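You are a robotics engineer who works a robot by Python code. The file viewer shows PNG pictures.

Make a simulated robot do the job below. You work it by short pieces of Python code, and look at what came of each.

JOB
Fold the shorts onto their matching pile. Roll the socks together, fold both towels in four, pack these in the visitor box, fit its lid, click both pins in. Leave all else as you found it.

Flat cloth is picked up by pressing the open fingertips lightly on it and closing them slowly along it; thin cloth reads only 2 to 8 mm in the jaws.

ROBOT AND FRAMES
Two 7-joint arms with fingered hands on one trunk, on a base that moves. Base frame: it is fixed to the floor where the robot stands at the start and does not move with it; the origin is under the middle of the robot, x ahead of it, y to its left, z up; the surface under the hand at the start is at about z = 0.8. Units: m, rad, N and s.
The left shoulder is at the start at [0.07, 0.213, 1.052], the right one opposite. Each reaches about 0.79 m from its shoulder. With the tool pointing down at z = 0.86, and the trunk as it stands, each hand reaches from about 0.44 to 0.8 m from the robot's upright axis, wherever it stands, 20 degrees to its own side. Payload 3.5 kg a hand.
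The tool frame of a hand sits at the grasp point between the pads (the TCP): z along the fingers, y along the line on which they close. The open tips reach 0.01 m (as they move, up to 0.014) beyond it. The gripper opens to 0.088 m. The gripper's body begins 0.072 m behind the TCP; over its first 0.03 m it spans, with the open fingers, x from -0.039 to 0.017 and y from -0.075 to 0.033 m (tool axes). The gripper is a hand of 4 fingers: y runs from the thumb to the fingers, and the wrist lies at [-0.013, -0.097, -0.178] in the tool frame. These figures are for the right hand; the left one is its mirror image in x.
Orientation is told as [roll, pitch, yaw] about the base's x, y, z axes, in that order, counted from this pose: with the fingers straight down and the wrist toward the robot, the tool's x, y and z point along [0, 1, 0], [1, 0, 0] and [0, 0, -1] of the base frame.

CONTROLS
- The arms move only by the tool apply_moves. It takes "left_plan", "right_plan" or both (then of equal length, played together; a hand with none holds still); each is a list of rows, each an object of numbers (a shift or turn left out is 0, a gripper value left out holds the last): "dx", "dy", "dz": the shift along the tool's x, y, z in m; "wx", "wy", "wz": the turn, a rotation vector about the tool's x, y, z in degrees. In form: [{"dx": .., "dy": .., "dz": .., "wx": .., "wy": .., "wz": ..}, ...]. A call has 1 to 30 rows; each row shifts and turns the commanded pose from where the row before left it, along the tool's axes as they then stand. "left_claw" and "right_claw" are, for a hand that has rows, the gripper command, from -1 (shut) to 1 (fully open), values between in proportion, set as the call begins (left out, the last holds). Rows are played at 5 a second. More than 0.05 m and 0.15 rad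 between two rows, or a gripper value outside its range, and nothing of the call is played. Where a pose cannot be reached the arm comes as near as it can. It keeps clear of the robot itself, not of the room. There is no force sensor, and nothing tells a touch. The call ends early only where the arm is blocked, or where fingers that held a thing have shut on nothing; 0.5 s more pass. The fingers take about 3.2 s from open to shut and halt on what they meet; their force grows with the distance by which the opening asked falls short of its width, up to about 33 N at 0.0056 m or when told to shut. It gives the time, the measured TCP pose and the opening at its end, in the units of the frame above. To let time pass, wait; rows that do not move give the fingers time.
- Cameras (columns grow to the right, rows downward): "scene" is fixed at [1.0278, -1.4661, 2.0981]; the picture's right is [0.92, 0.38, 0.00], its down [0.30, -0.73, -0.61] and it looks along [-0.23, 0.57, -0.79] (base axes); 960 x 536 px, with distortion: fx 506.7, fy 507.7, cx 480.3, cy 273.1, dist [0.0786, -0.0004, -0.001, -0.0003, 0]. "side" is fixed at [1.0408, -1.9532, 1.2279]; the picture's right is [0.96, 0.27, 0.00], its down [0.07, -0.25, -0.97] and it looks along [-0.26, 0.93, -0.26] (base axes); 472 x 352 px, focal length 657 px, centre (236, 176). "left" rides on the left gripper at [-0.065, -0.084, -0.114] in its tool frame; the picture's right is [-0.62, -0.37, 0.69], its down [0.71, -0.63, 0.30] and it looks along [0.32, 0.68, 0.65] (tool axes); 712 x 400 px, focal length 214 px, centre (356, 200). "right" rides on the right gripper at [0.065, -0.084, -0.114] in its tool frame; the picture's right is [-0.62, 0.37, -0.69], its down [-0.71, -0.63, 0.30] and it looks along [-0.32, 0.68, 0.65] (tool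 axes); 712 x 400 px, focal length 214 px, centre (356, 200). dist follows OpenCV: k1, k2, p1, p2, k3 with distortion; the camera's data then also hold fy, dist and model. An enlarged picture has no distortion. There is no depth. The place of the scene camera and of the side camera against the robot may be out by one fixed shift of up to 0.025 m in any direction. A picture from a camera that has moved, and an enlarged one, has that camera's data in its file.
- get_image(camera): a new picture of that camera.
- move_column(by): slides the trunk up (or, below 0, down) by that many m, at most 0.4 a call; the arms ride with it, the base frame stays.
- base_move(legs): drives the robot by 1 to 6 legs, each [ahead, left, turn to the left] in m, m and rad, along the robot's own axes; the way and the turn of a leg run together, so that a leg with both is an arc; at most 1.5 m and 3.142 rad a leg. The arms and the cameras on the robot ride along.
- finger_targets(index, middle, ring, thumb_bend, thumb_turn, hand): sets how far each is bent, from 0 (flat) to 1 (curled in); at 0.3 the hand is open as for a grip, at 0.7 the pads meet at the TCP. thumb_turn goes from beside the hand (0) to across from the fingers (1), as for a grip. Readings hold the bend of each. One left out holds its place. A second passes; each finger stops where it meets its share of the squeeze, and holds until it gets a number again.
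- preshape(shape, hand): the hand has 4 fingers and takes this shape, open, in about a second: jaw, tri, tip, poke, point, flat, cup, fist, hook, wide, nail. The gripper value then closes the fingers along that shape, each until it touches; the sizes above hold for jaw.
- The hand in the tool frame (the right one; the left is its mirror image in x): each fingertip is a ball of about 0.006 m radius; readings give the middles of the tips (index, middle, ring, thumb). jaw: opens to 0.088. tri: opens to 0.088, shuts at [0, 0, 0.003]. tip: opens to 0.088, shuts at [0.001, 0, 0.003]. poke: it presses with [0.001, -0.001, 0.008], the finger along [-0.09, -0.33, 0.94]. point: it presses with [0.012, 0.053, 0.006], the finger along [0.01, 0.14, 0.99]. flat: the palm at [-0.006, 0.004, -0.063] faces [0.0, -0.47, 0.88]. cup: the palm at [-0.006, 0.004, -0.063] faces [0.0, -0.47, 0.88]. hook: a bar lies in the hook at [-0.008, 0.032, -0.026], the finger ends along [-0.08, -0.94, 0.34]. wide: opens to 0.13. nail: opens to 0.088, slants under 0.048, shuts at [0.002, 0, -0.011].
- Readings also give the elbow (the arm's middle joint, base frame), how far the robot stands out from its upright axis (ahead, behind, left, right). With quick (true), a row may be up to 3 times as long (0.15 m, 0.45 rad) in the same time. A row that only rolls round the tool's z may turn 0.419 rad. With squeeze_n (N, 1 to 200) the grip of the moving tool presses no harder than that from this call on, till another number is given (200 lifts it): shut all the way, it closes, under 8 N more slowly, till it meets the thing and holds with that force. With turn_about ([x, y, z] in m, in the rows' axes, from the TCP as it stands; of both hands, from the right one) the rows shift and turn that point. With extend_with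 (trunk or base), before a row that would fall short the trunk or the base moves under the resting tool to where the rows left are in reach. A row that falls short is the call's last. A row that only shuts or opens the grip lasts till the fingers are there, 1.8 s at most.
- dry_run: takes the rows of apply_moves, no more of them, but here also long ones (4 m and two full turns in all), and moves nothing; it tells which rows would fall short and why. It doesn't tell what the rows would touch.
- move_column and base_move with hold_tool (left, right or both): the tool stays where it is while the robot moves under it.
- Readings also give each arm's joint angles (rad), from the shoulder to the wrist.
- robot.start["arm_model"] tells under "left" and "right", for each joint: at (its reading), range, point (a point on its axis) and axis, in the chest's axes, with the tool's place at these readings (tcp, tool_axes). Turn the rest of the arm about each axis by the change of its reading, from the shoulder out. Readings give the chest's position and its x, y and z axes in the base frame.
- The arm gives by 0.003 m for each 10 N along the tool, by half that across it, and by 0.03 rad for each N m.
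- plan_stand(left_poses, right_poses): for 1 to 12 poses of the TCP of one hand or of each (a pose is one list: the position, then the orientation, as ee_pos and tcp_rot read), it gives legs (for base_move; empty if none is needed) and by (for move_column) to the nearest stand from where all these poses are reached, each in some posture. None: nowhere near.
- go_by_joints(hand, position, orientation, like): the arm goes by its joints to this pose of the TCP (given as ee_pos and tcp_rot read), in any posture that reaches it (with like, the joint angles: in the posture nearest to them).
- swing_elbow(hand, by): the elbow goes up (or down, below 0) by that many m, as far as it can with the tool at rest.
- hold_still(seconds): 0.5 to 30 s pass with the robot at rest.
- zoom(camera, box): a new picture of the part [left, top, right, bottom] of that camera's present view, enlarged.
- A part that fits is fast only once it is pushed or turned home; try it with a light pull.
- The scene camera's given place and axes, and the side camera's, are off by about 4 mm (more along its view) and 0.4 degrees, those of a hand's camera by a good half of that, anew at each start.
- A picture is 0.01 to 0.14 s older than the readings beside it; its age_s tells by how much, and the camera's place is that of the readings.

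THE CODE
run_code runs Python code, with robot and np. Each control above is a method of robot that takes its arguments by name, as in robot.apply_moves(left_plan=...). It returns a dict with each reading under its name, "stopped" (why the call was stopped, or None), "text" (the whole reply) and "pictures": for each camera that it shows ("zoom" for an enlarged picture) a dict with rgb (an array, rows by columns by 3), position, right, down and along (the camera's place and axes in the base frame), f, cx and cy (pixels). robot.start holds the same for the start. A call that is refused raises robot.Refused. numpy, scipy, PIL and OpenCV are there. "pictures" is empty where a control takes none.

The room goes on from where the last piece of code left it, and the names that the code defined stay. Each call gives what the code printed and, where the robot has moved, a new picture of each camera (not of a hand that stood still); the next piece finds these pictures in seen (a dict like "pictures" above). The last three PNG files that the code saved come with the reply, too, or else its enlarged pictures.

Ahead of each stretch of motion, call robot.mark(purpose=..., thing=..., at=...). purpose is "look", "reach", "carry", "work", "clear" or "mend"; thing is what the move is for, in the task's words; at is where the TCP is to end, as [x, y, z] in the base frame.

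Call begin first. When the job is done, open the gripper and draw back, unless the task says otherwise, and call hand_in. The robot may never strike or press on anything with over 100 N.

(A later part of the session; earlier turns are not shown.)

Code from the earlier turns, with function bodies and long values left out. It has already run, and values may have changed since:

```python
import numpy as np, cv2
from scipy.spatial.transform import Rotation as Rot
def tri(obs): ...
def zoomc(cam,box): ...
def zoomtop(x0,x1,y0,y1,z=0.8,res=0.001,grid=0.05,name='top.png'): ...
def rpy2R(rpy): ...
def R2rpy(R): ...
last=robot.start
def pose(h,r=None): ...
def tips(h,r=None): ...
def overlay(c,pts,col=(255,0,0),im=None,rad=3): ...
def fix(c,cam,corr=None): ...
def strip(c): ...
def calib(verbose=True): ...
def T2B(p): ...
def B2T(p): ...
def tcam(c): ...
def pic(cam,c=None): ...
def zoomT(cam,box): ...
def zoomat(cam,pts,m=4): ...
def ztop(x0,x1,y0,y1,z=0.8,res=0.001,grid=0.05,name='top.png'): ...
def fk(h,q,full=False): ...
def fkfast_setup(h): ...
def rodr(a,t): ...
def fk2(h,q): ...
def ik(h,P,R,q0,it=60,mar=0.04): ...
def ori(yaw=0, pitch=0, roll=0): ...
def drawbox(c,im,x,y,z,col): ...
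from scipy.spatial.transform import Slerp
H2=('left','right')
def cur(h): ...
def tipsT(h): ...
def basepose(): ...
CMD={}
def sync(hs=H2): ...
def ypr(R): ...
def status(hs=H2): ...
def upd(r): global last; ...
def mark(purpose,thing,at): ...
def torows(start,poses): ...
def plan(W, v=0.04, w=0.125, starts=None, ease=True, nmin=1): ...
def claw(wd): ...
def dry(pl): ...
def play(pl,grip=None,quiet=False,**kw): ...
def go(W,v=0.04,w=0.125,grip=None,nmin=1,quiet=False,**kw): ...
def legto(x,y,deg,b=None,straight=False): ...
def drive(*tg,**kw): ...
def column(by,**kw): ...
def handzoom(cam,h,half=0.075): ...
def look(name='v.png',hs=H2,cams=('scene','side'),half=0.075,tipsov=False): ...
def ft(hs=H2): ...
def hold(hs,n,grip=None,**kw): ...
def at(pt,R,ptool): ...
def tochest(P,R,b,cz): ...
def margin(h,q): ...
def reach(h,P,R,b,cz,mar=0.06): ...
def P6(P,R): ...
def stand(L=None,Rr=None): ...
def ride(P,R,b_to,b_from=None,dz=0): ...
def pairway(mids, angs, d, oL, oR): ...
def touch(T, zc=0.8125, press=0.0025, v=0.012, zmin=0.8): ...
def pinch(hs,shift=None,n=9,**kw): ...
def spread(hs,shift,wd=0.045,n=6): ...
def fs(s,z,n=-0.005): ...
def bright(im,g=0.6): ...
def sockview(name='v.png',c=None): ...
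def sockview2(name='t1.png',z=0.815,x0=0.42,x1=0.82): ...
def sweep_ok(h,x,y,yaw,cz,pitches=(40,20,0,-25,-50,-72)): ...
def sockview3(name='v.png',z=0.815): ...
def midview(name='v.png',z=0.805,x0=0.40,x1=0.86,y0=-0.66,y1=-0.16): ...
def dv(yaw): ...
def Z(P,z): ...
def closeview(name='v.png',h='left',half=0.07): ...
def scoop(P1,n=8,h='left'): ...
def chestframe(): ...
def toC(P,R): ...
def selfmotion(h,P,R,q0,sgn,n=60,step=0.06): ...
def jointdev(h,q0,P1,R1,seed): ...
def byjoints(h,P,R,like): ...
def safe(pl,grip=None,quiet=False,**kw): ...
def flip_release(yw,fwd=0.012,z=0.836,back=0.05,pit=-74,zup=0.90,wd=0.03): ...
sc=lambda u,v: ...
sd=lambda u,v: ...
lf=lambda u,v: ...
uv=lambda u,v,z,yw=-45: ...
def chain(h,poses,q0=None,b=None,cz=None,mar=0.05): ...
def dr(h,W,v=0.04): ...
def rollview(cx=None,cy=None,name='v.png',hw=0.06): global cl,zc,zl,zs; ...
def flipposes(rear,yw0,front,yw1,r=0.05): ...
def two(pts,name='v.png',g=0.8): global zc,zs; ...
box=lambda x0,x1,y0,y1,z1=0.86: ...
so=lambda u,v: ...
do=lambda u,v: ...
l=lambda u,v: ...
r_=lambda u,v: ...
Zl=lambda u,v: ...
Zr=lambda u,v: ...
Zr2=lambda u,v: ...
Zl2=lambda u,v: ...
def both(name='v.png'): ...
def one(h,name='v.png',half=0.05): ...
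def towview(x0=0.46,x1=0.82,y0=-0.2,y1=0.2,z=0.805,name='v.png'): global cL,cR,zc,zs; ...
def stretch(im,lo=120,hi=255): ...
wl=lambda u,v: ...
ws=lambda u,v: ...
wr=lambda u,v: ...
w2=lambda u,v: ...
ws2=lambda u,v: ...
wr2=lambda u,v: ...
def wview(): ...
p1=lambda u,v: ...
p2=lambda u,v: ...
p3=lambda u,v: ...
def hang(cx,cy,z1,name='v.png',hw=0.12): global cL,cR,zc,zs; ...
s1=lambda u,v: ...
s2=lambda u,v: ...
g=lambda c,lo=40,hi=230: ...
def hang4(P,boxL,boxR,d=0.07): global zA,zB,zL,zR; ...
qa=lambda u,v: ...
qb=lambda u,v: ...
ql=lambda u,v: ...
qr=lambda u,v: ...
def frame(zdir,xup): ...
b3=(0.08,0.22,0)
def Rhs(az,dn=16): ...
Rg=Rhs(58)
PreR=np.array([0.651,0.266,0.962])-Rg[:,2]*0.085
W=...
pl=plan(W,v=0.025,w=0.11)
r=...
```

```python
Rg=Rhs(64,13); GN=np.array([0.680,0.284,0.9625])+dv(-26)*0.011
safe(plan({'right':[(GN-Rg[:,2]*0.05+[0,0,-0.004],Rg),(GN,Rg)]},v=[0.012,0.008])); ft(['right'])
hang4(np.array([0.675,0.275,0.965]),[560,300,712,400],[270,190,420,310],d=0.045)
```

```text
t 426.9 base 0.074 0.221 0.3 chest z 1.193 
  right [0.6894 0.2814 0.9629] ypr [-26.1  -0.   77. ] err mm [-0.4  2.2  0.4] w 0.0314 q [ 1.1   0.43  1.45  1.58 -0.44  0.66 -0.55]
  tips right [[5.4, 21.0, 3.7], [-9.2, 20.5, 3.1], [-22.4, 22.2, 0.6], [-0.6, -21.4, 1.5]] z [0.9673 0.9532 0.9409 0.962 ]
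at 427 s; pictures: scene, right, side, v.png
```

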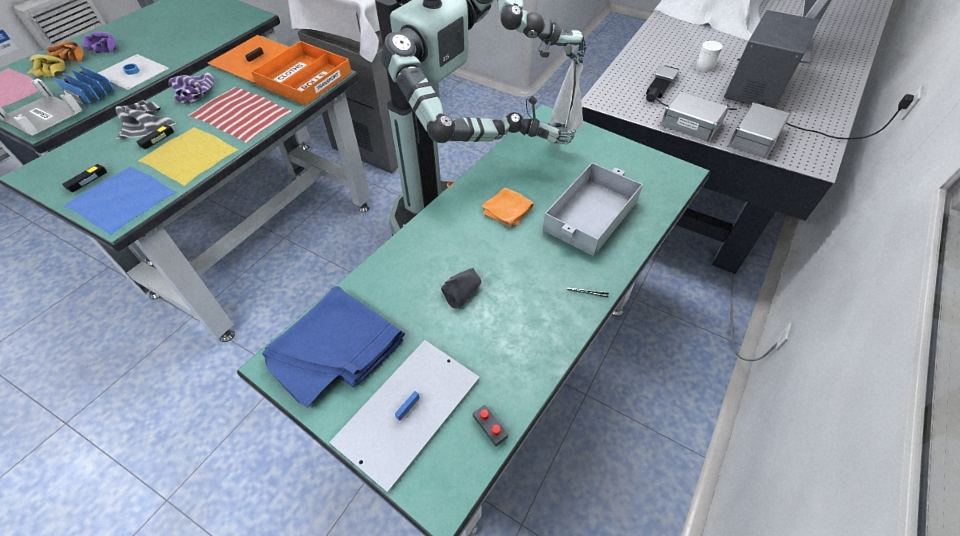

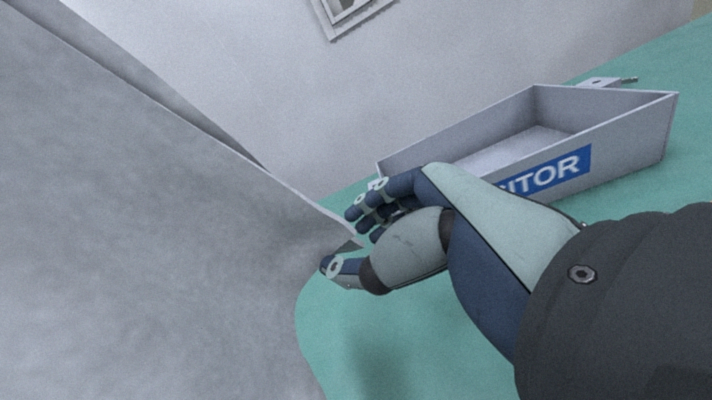

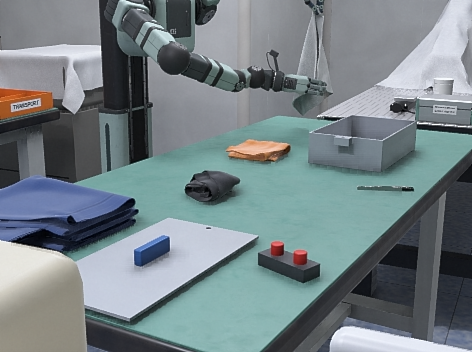

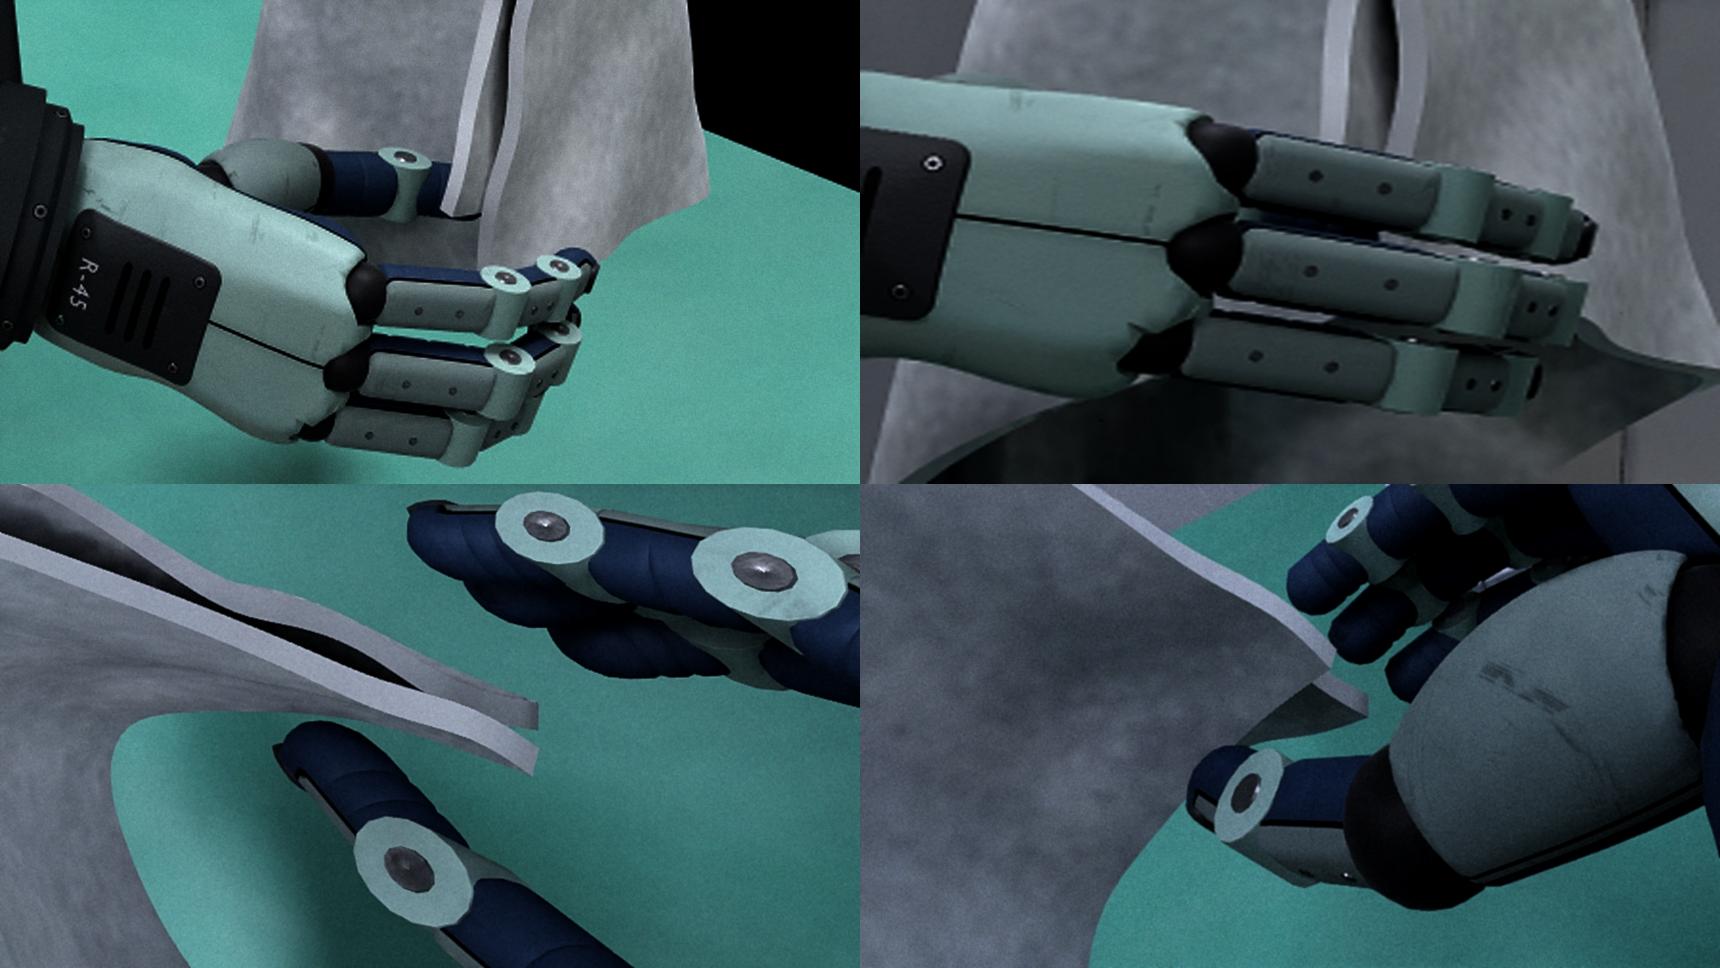

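```python
Pt,Rt=cur('right')
for n,L in dict(F=[ql(535,760),qr(1333,660)],Fs=[qa(447,210),qr(1333,660)],N=[ql(538,716),qr(1368,706)],thumbj=[ql(408,868),qr(1246,792)],thumbjs=[qa(404,157),qr(1246,792)],idxj=[ql(548,525),qr(1348,520)],idxjs=[qa(560,266),qr(1348,520)]).items():
    P,r=tri(L); print(n,P.round(4),np.round(r,4),'tool',((P-Pt)@Rt*1000).round(1))
```

```text
F [0.6757 0.2697 0.9736] [0.0034 0.0034] tool [  6.7  -7.2 -18.5]
Fs [0.6769 0.2694 0.9769] [0.0048 0.0048] tool [ 10.   -5.9 -19. ]
N [0.6872 0.2731 0.9527] [0.0036 0.0036] tool [-11.8   1.6  -5.9]
thumbj [0.6556 0.2843 0.9728] [0.0035 0.0035] tool [  6.9 -31.7 -14.2]
thumbjs [0.6567 0.2833 0.9763] [0.0043 0.0043] tool [ 10.2 -30.3 -15.4]
idxj [0.7112 0.2643 0.9761] [0.0034 0.0034] tool [11.5 27.1 -8.5]
idxjs [0.7127 0.264  0.9788] [0.0046 0.0046] tool [14.3 28.5 -8.8]
at 427 s; pictures: none, as the robot has not moved
```

```python
P1=CMD['right'][0]+Rg@np.array([-0.003,0.002,0.012])
pl={'right':[(CMD['right'][0]+Rg@np.array([-0.003,0.001,0.002]),Rg),(CMD['right'][0]+Rg@np.array([-0.003,0.002,0.007]),Rg),(P1,Rg)]}
play(pl,quiet=True); hold(['right'],8,grip={'right':0}); ft(['right'])
hang4(P1,[560,280,712,400],[280,190,420,310],d=0.045)
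```

```text
t 431.3 base 0.074 0.221 0.3 chest z 1.193 
  right [0.6955 0.29   0.9571] ypr [-26.1  -0.   77. ] err mm [-1.   1.8  0.2] w 0.0000 q [ 1.1   0.39  1.44  1.52 -0.44  0.65 -0.53]
  tips right [[5.8, 2.9, 3.5], [-8.4, -2.9, 2.4], [-23.6, -0.8, 0.4], [-0.3, 0.6, 1.2]] z [0.962  0.9484 0.934  0.9565]
at 432 s; pictures: scene, right, side, v.png
```

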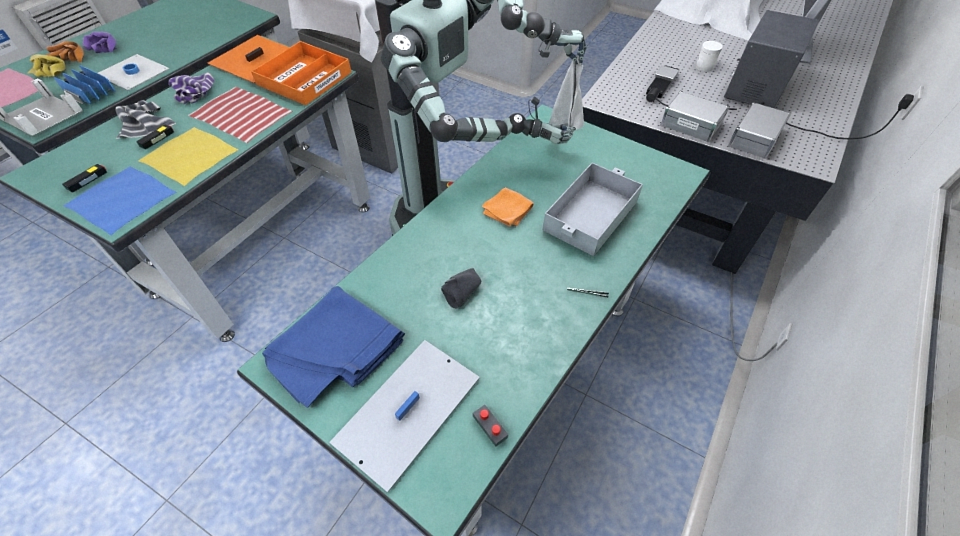

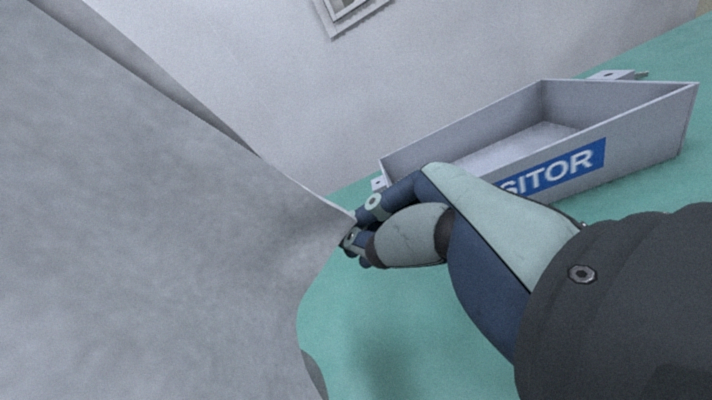

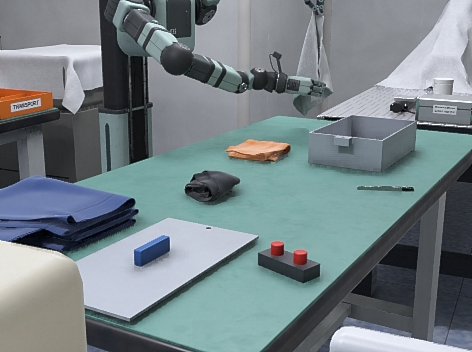

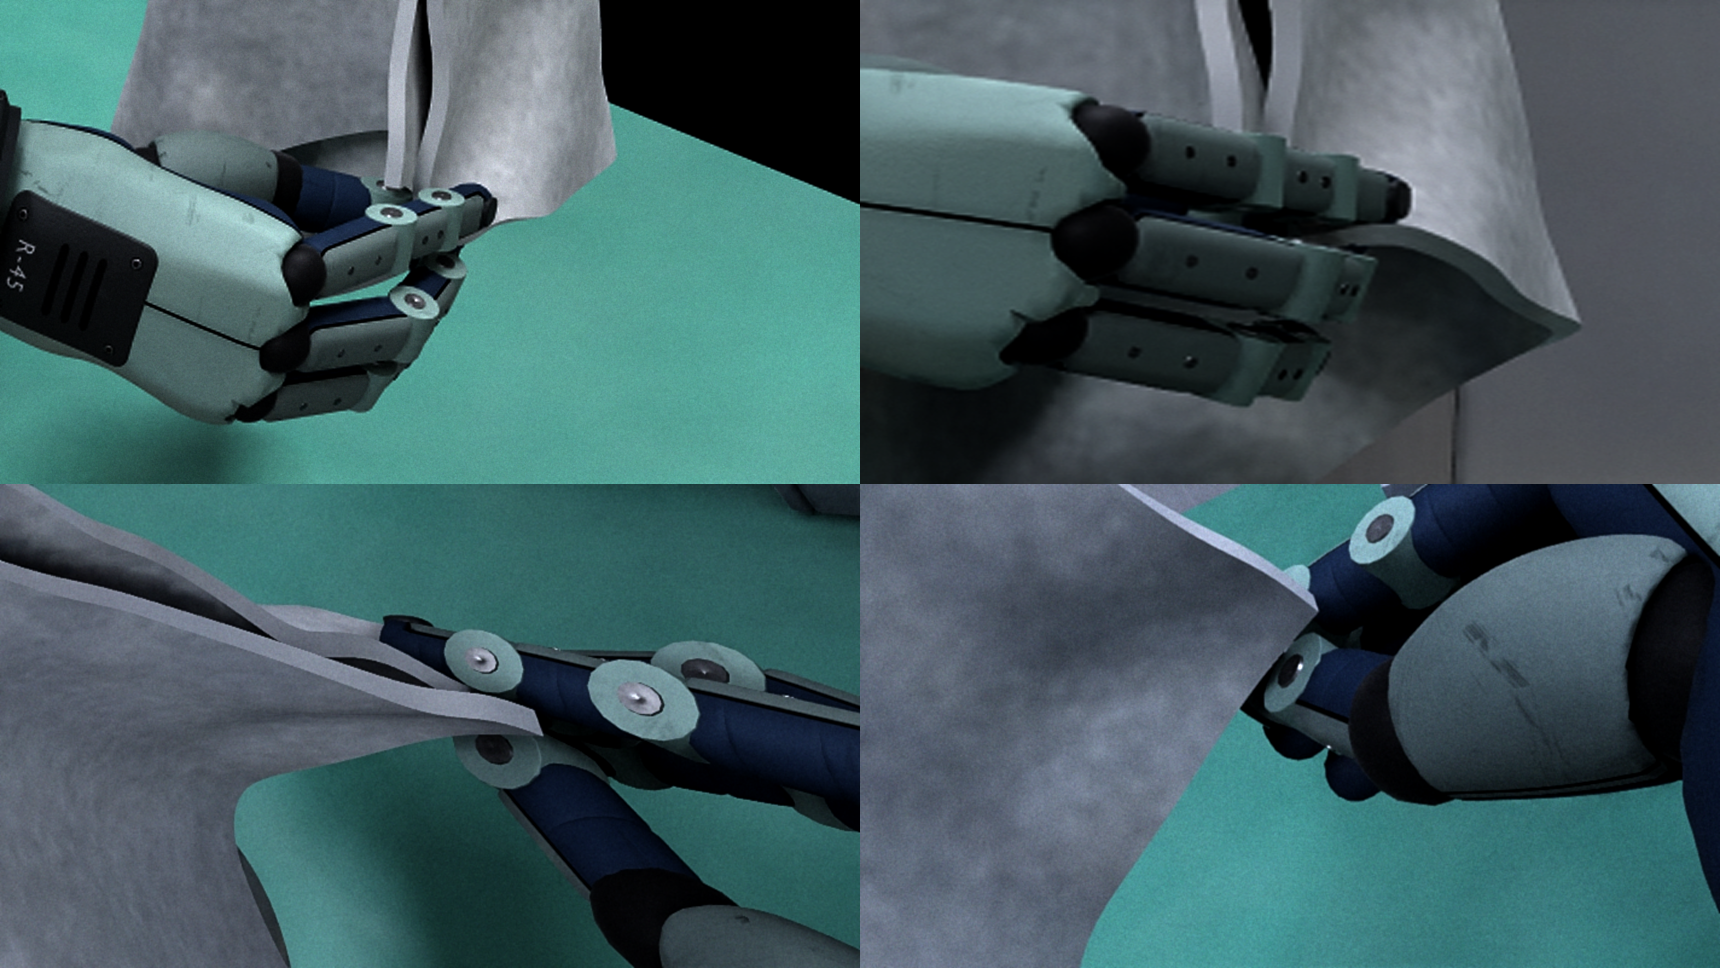

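```python
L0,RL0=CMD['left']; Rr0,RR0=CMD['right']; L1=np.array([0.585,0.345,1.125]); RL1=ori(-20,22,-22); RR1=ori(6,22)
d0=Rr0-L0; n0=np.linalg.norm(d0); u0=d0/n0; u1=np.array([0,-1.,0]); om=np.arccos(u0@u1); print(n0,np.degrees(om))
def arc(a):
    u=(np.sin((1-a)*om)*u0+np.sin(a*om)*u1)/np.sin(om); Lp=L0+(L1-L0)*a
    return (Lp,Slerp([0,1],Rot.from_matrix([RL0,RL1]))(a).as_matrix()),(Lp+u*(n0+(0.225-n0)*min(1,a*4)),Slerp([0,1],Rot.from_matrix([RR0,RR1]))(a).as_matrix())
def arcW(As): 
    p=[arc(a) for a in As]; return {'left':[x[0] for x in p],'right':[x[1] for x in p]}
pl=plan(arcW(np.linspace(0.125,1,8)),v=0.02,w=0.1); print(len(pl['left']))
r=robot.dry_run(**{h+'_plan':torows(CMD[h],pl[h][:30]) for h in pl}); print(r['text'][:300])
mark('work','white towel',[0.585,0.12,1.125])
safe(plan(arcW([0.125,0.25,0.375]),v=0.015,w=0.09)); ft(H2)
hang(0.65,0.27,1.2)
```

```text
0.24158279361034085 77.61944472971642
16
every row is in reach
left fingertips at the last pose, as now bent (base frame): [[0.649, 0.185, 1.124], [0.656, 0.197, 1.119], [0.666, 0.207, 1.116], [0.644, 0.195, 1.118]]
right fingertips at the last pose, as now bent (base frame): [[0.601, -0.022, 1.123], [0.593, -0.036, 1.123], [0.592, -0.05, 
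t 434.3 base 0.074 0.221 0.3 chest z 1.192 
  left [0.6305 0.3446 1.1655] ypr [20.  21.6 -7.5] err mm [-1.4  2.8 -0.1] w 0.0000 q [2.62 0.22 0.84 1.99 1.08 0.22 0.4 ]
  right [0.6572 0.1945 0.9998] ypr [-18.2  13.   50.5] err mm [-0.8  1.6  0.7] w 0.0000 q [ 1.36  0.75  1.48  1.96  0.13  0.82 -0.58]
  tips left [[-5.0, 0.9, 3.3], [9.5, -1.2, 2.2], [23.1, -1.1, 0.3], [0.3, -9.9, 2.5]] z [1.1634 1.1619 1.162  1.1595]
  tips right [[7.3, 3.1, 3.8], [-8.7, -1.5, 1.9], [-23.6, -0.8, 0.4], [-1.3, 2.4, -0.7]] z [1.0036 0.9917 0.9816 0.9998]
at 435 s; pictures: scene, right, left, side, v.png
```

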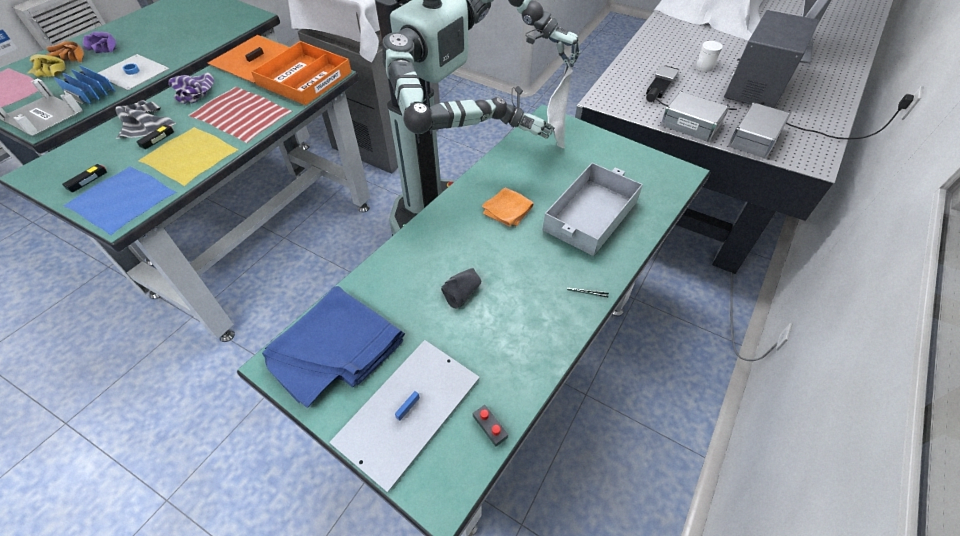

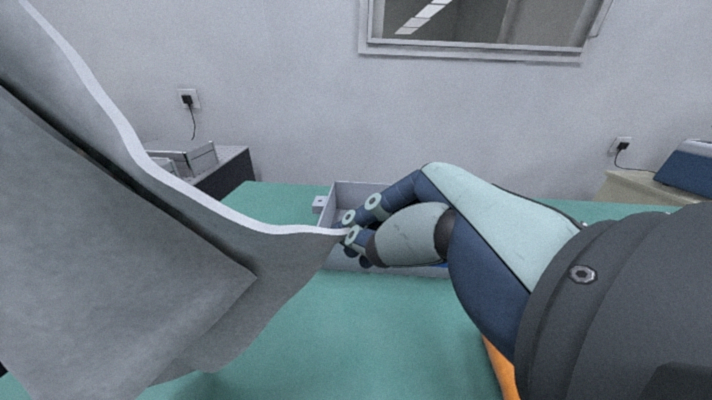

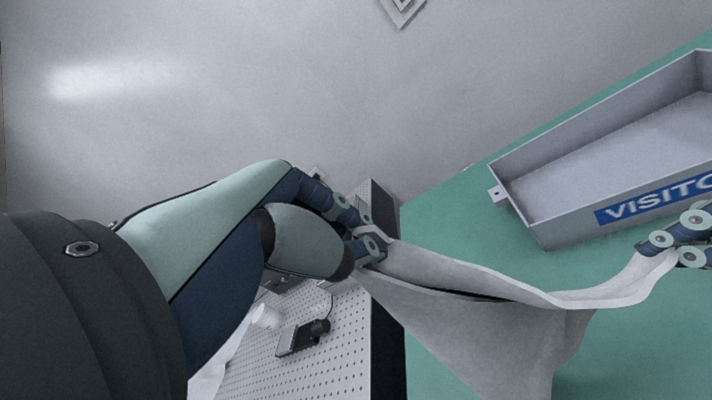

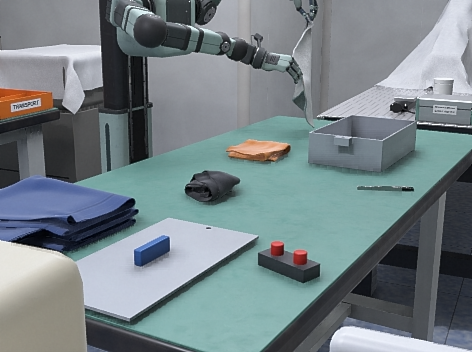

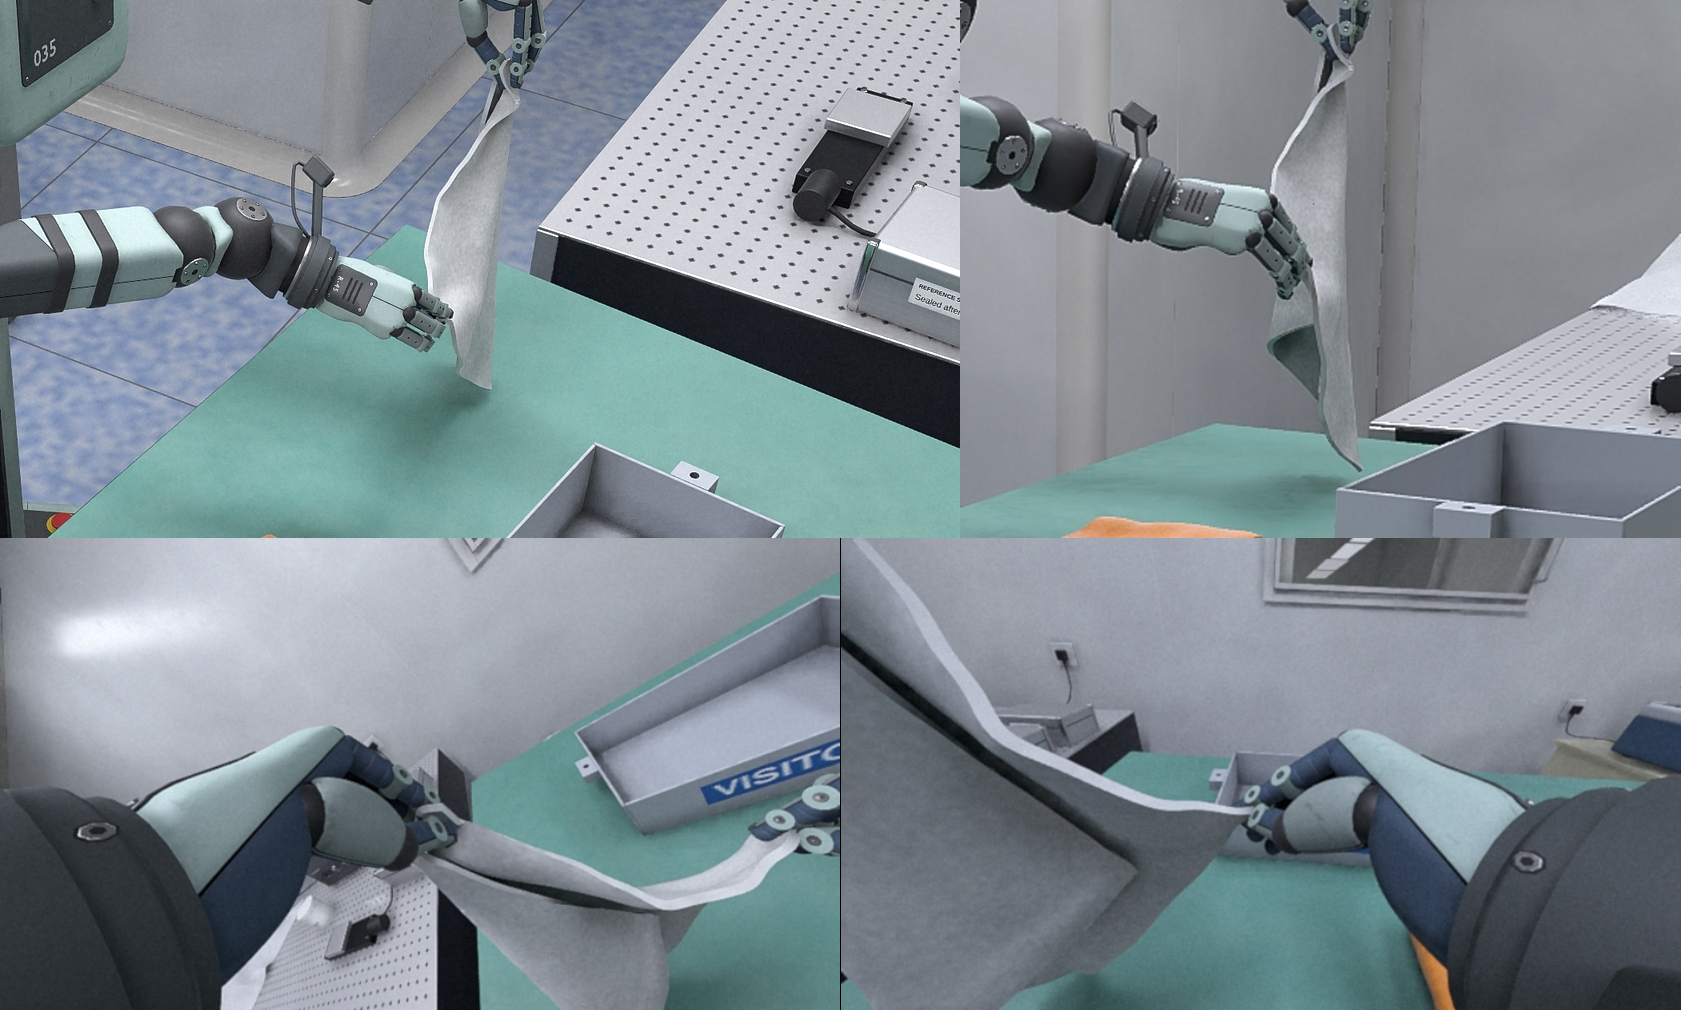

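```python
safe(plan(arcW([0.5,0.625,0.75,0.875,1.0]),v=0.015,w=0.08)); ft(H2)
upd(robot.hold_still(seconds=1.0))
hang(0.59,0.23,1.16,hw=0.16)
```

```text
t 440.1 base 0.074 0.221 0.3 chest z 1.193 
  left [0.5838 0.3479 1.1249] ypr [-19.7  22.2 -22.1] err mm [-1.2  2.9 -0.1] w 0.0000 q [ 2.49  0.99  0.72  2.17  0.28  0.11 -0.7 ]
  right [0.5841 0.1228 1.1254] ypr [ 6.3 21.9 -0.2] err mm [-0.9  2.8  0.4] w 0.0000 q [ 2.2   0.6   1.38  2.23  1.34  0.52 -0.05]
  tips left [[-5.0, 0.9, 3.3], [9.4, -2.9, 2.4], [23.1, -1.1, 0.3], [-1.3, -10.0, 3.0]] z [1.1242 1.1185 1.1162 1.119 ]
  tips right [[7.3, 3.1, 3.8], [-8.7, -1.5, 1.9], [-23.6, -0.8, 0.4], [-1.4, 4.8, -1.1]] z [1.123  1.1231 1.1248 1.1282]
at 442 s; pictures: scene, right, left, side, v.png
```

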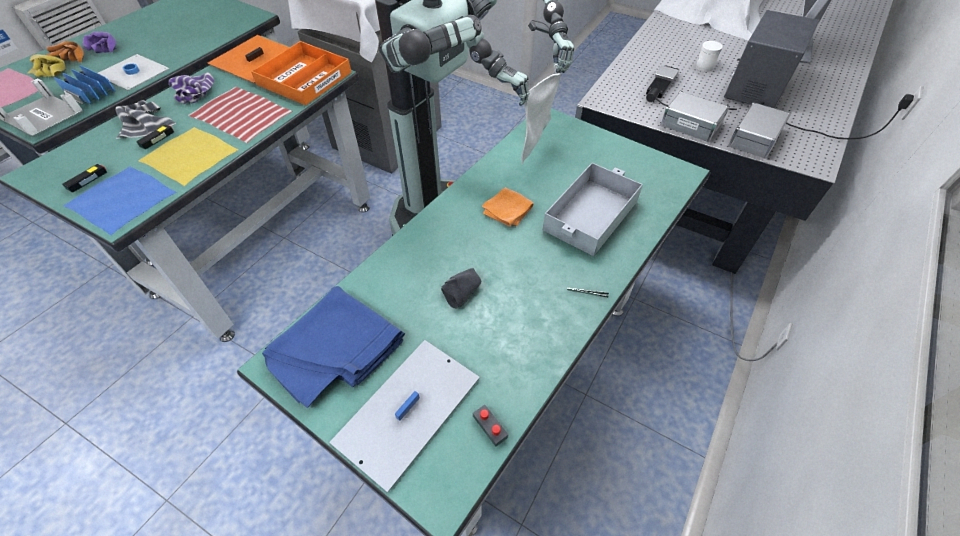

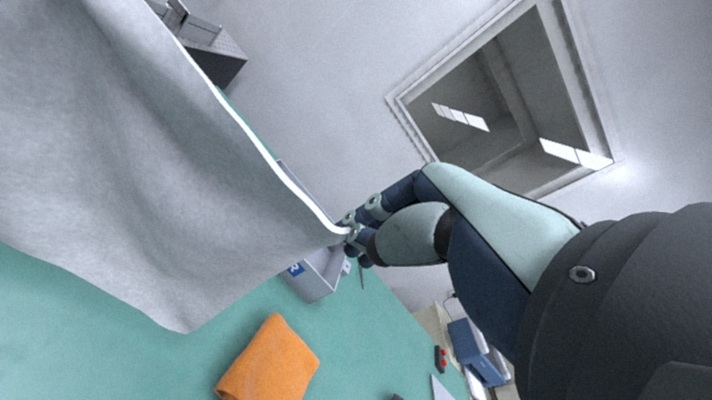

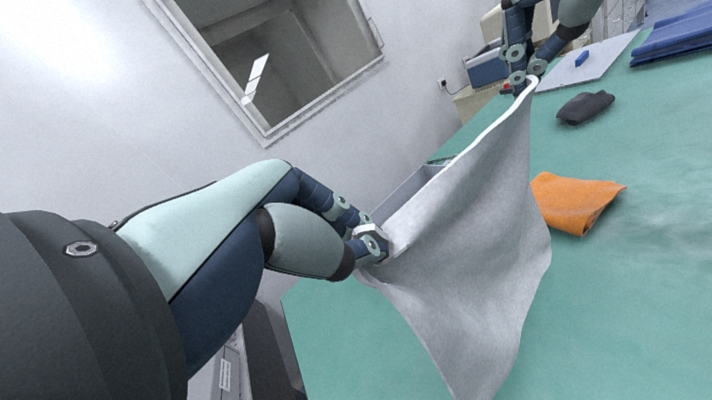

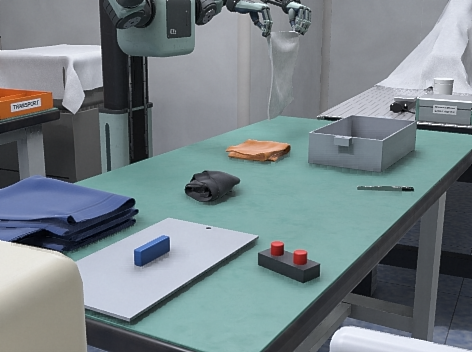

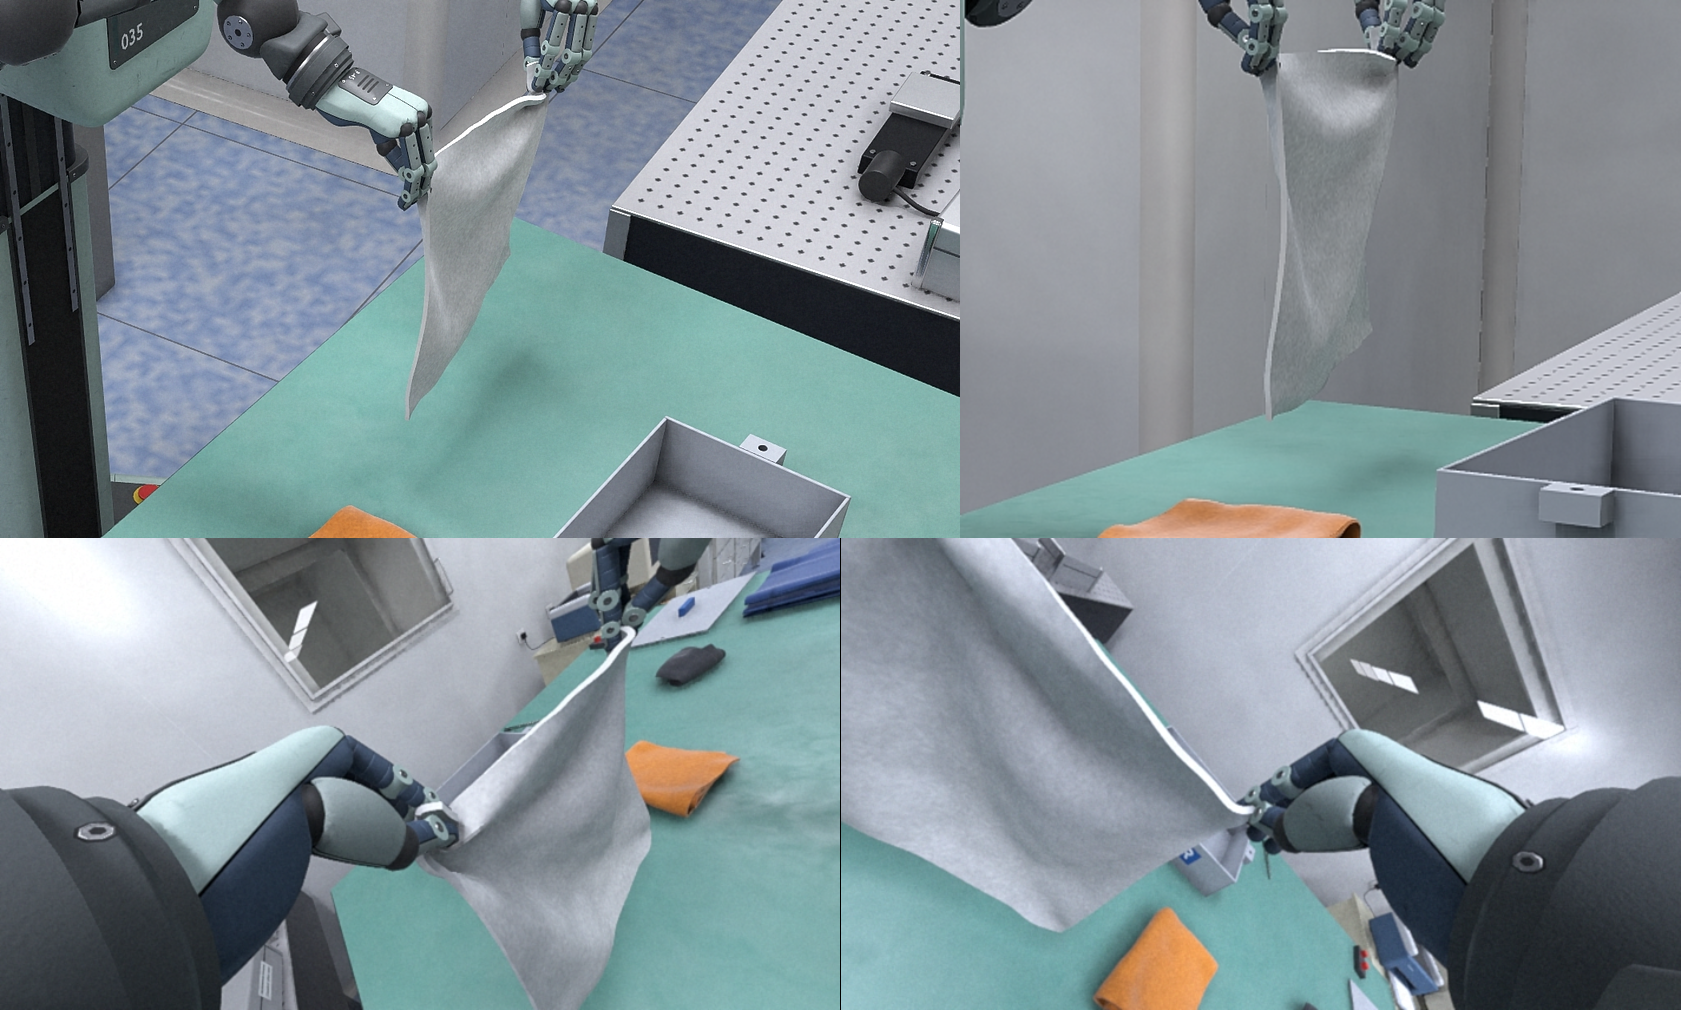

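```python
for n,L in dict(BR=[s1(408,418),s2(1268,418)],BL=[s1(509,255),s2(1372,335)],TRtip=[s1(433,172),s2(1282,58)]).items():
    P,r=tri(L); print(n,P.round(4),np.round(r,4))
both()
```

```text
BR [0.5947 0.1274 0.8704] [0.0001 0.0001]
BL [0.5511 0.3923 0.8947] [0.0033 0.0033]
TRtip [0.5832 0.1586 1.1278] [0.0014 0.0014]
at 442 s; pictures: v.png
```

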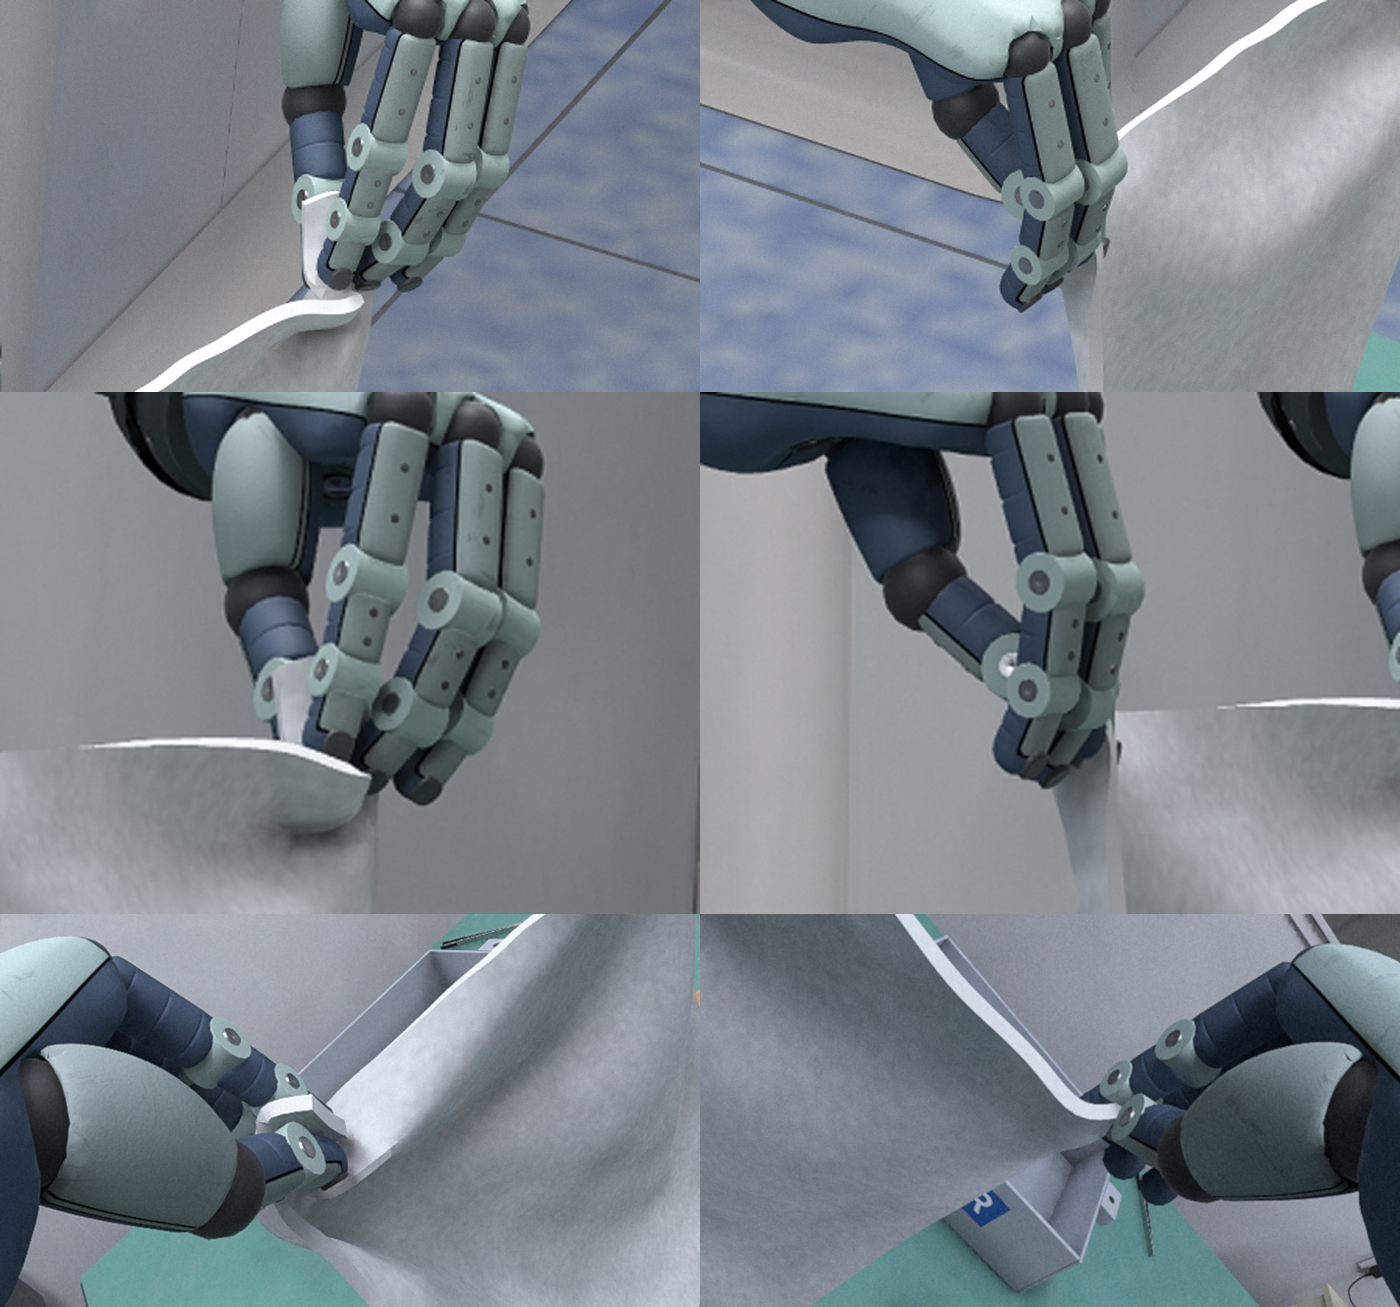

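```python
mark('work','white towel',[0.735,0.12,0.915])
way=[(0.566,1.080,22),(0.582,1.048,20),(0.642,0.997,16),(0.735,0.917,10)]
W={'left':[((x,0.345,z-0.018),ori(-20,p,-22)) for x,z,p in way],'right':[((x,0.120,z),ori(6,p)) for x,z,p in way]}
safe(plan(W,v=[0.012,0.011,0.014,0.014])); ft(H2)
towview(0.5,0.82,0.06,0.44)
```

```text
t 448.1 base 0.074 0.221 0.3 chest z 1.193 
  left [0.7334 0.3471 0.8983] ypr [-20.   10.2 -22. ] err mm [-1.6  2.1 -0.7] w 0.0000 q [ 1.7   0.49  0.74  1.21 -0.05 -0.18 -0.76]
  right [0.7351 0.1221 0.917 ] ypr [ 6.1 10.1 -0.2] err mm [0.1 2.1 0. ] w 0.0000 q [ 1.78  0.34  0.94  1.39  0.58  0.4  -0.63]
  tips left [[-5.0, 0.9, 3.3], [9.4, -2.9, 2.4], [23.1, -1.1, 0.3], [-1.3, -10.0, 3.0]] z [0.8973 0.8921 0.8893 0.8943]
  tips right [[6.0, 3.0, 4.4], [-8.7, -1.5, 1.9], [-23.6, -0.8, 0.4], [-1.4, 4.8, -1.1]] z [0.9132 0.9149 0.9166 0.9189]
at 448 s; pictures: scene, right, left, side, v.png
```

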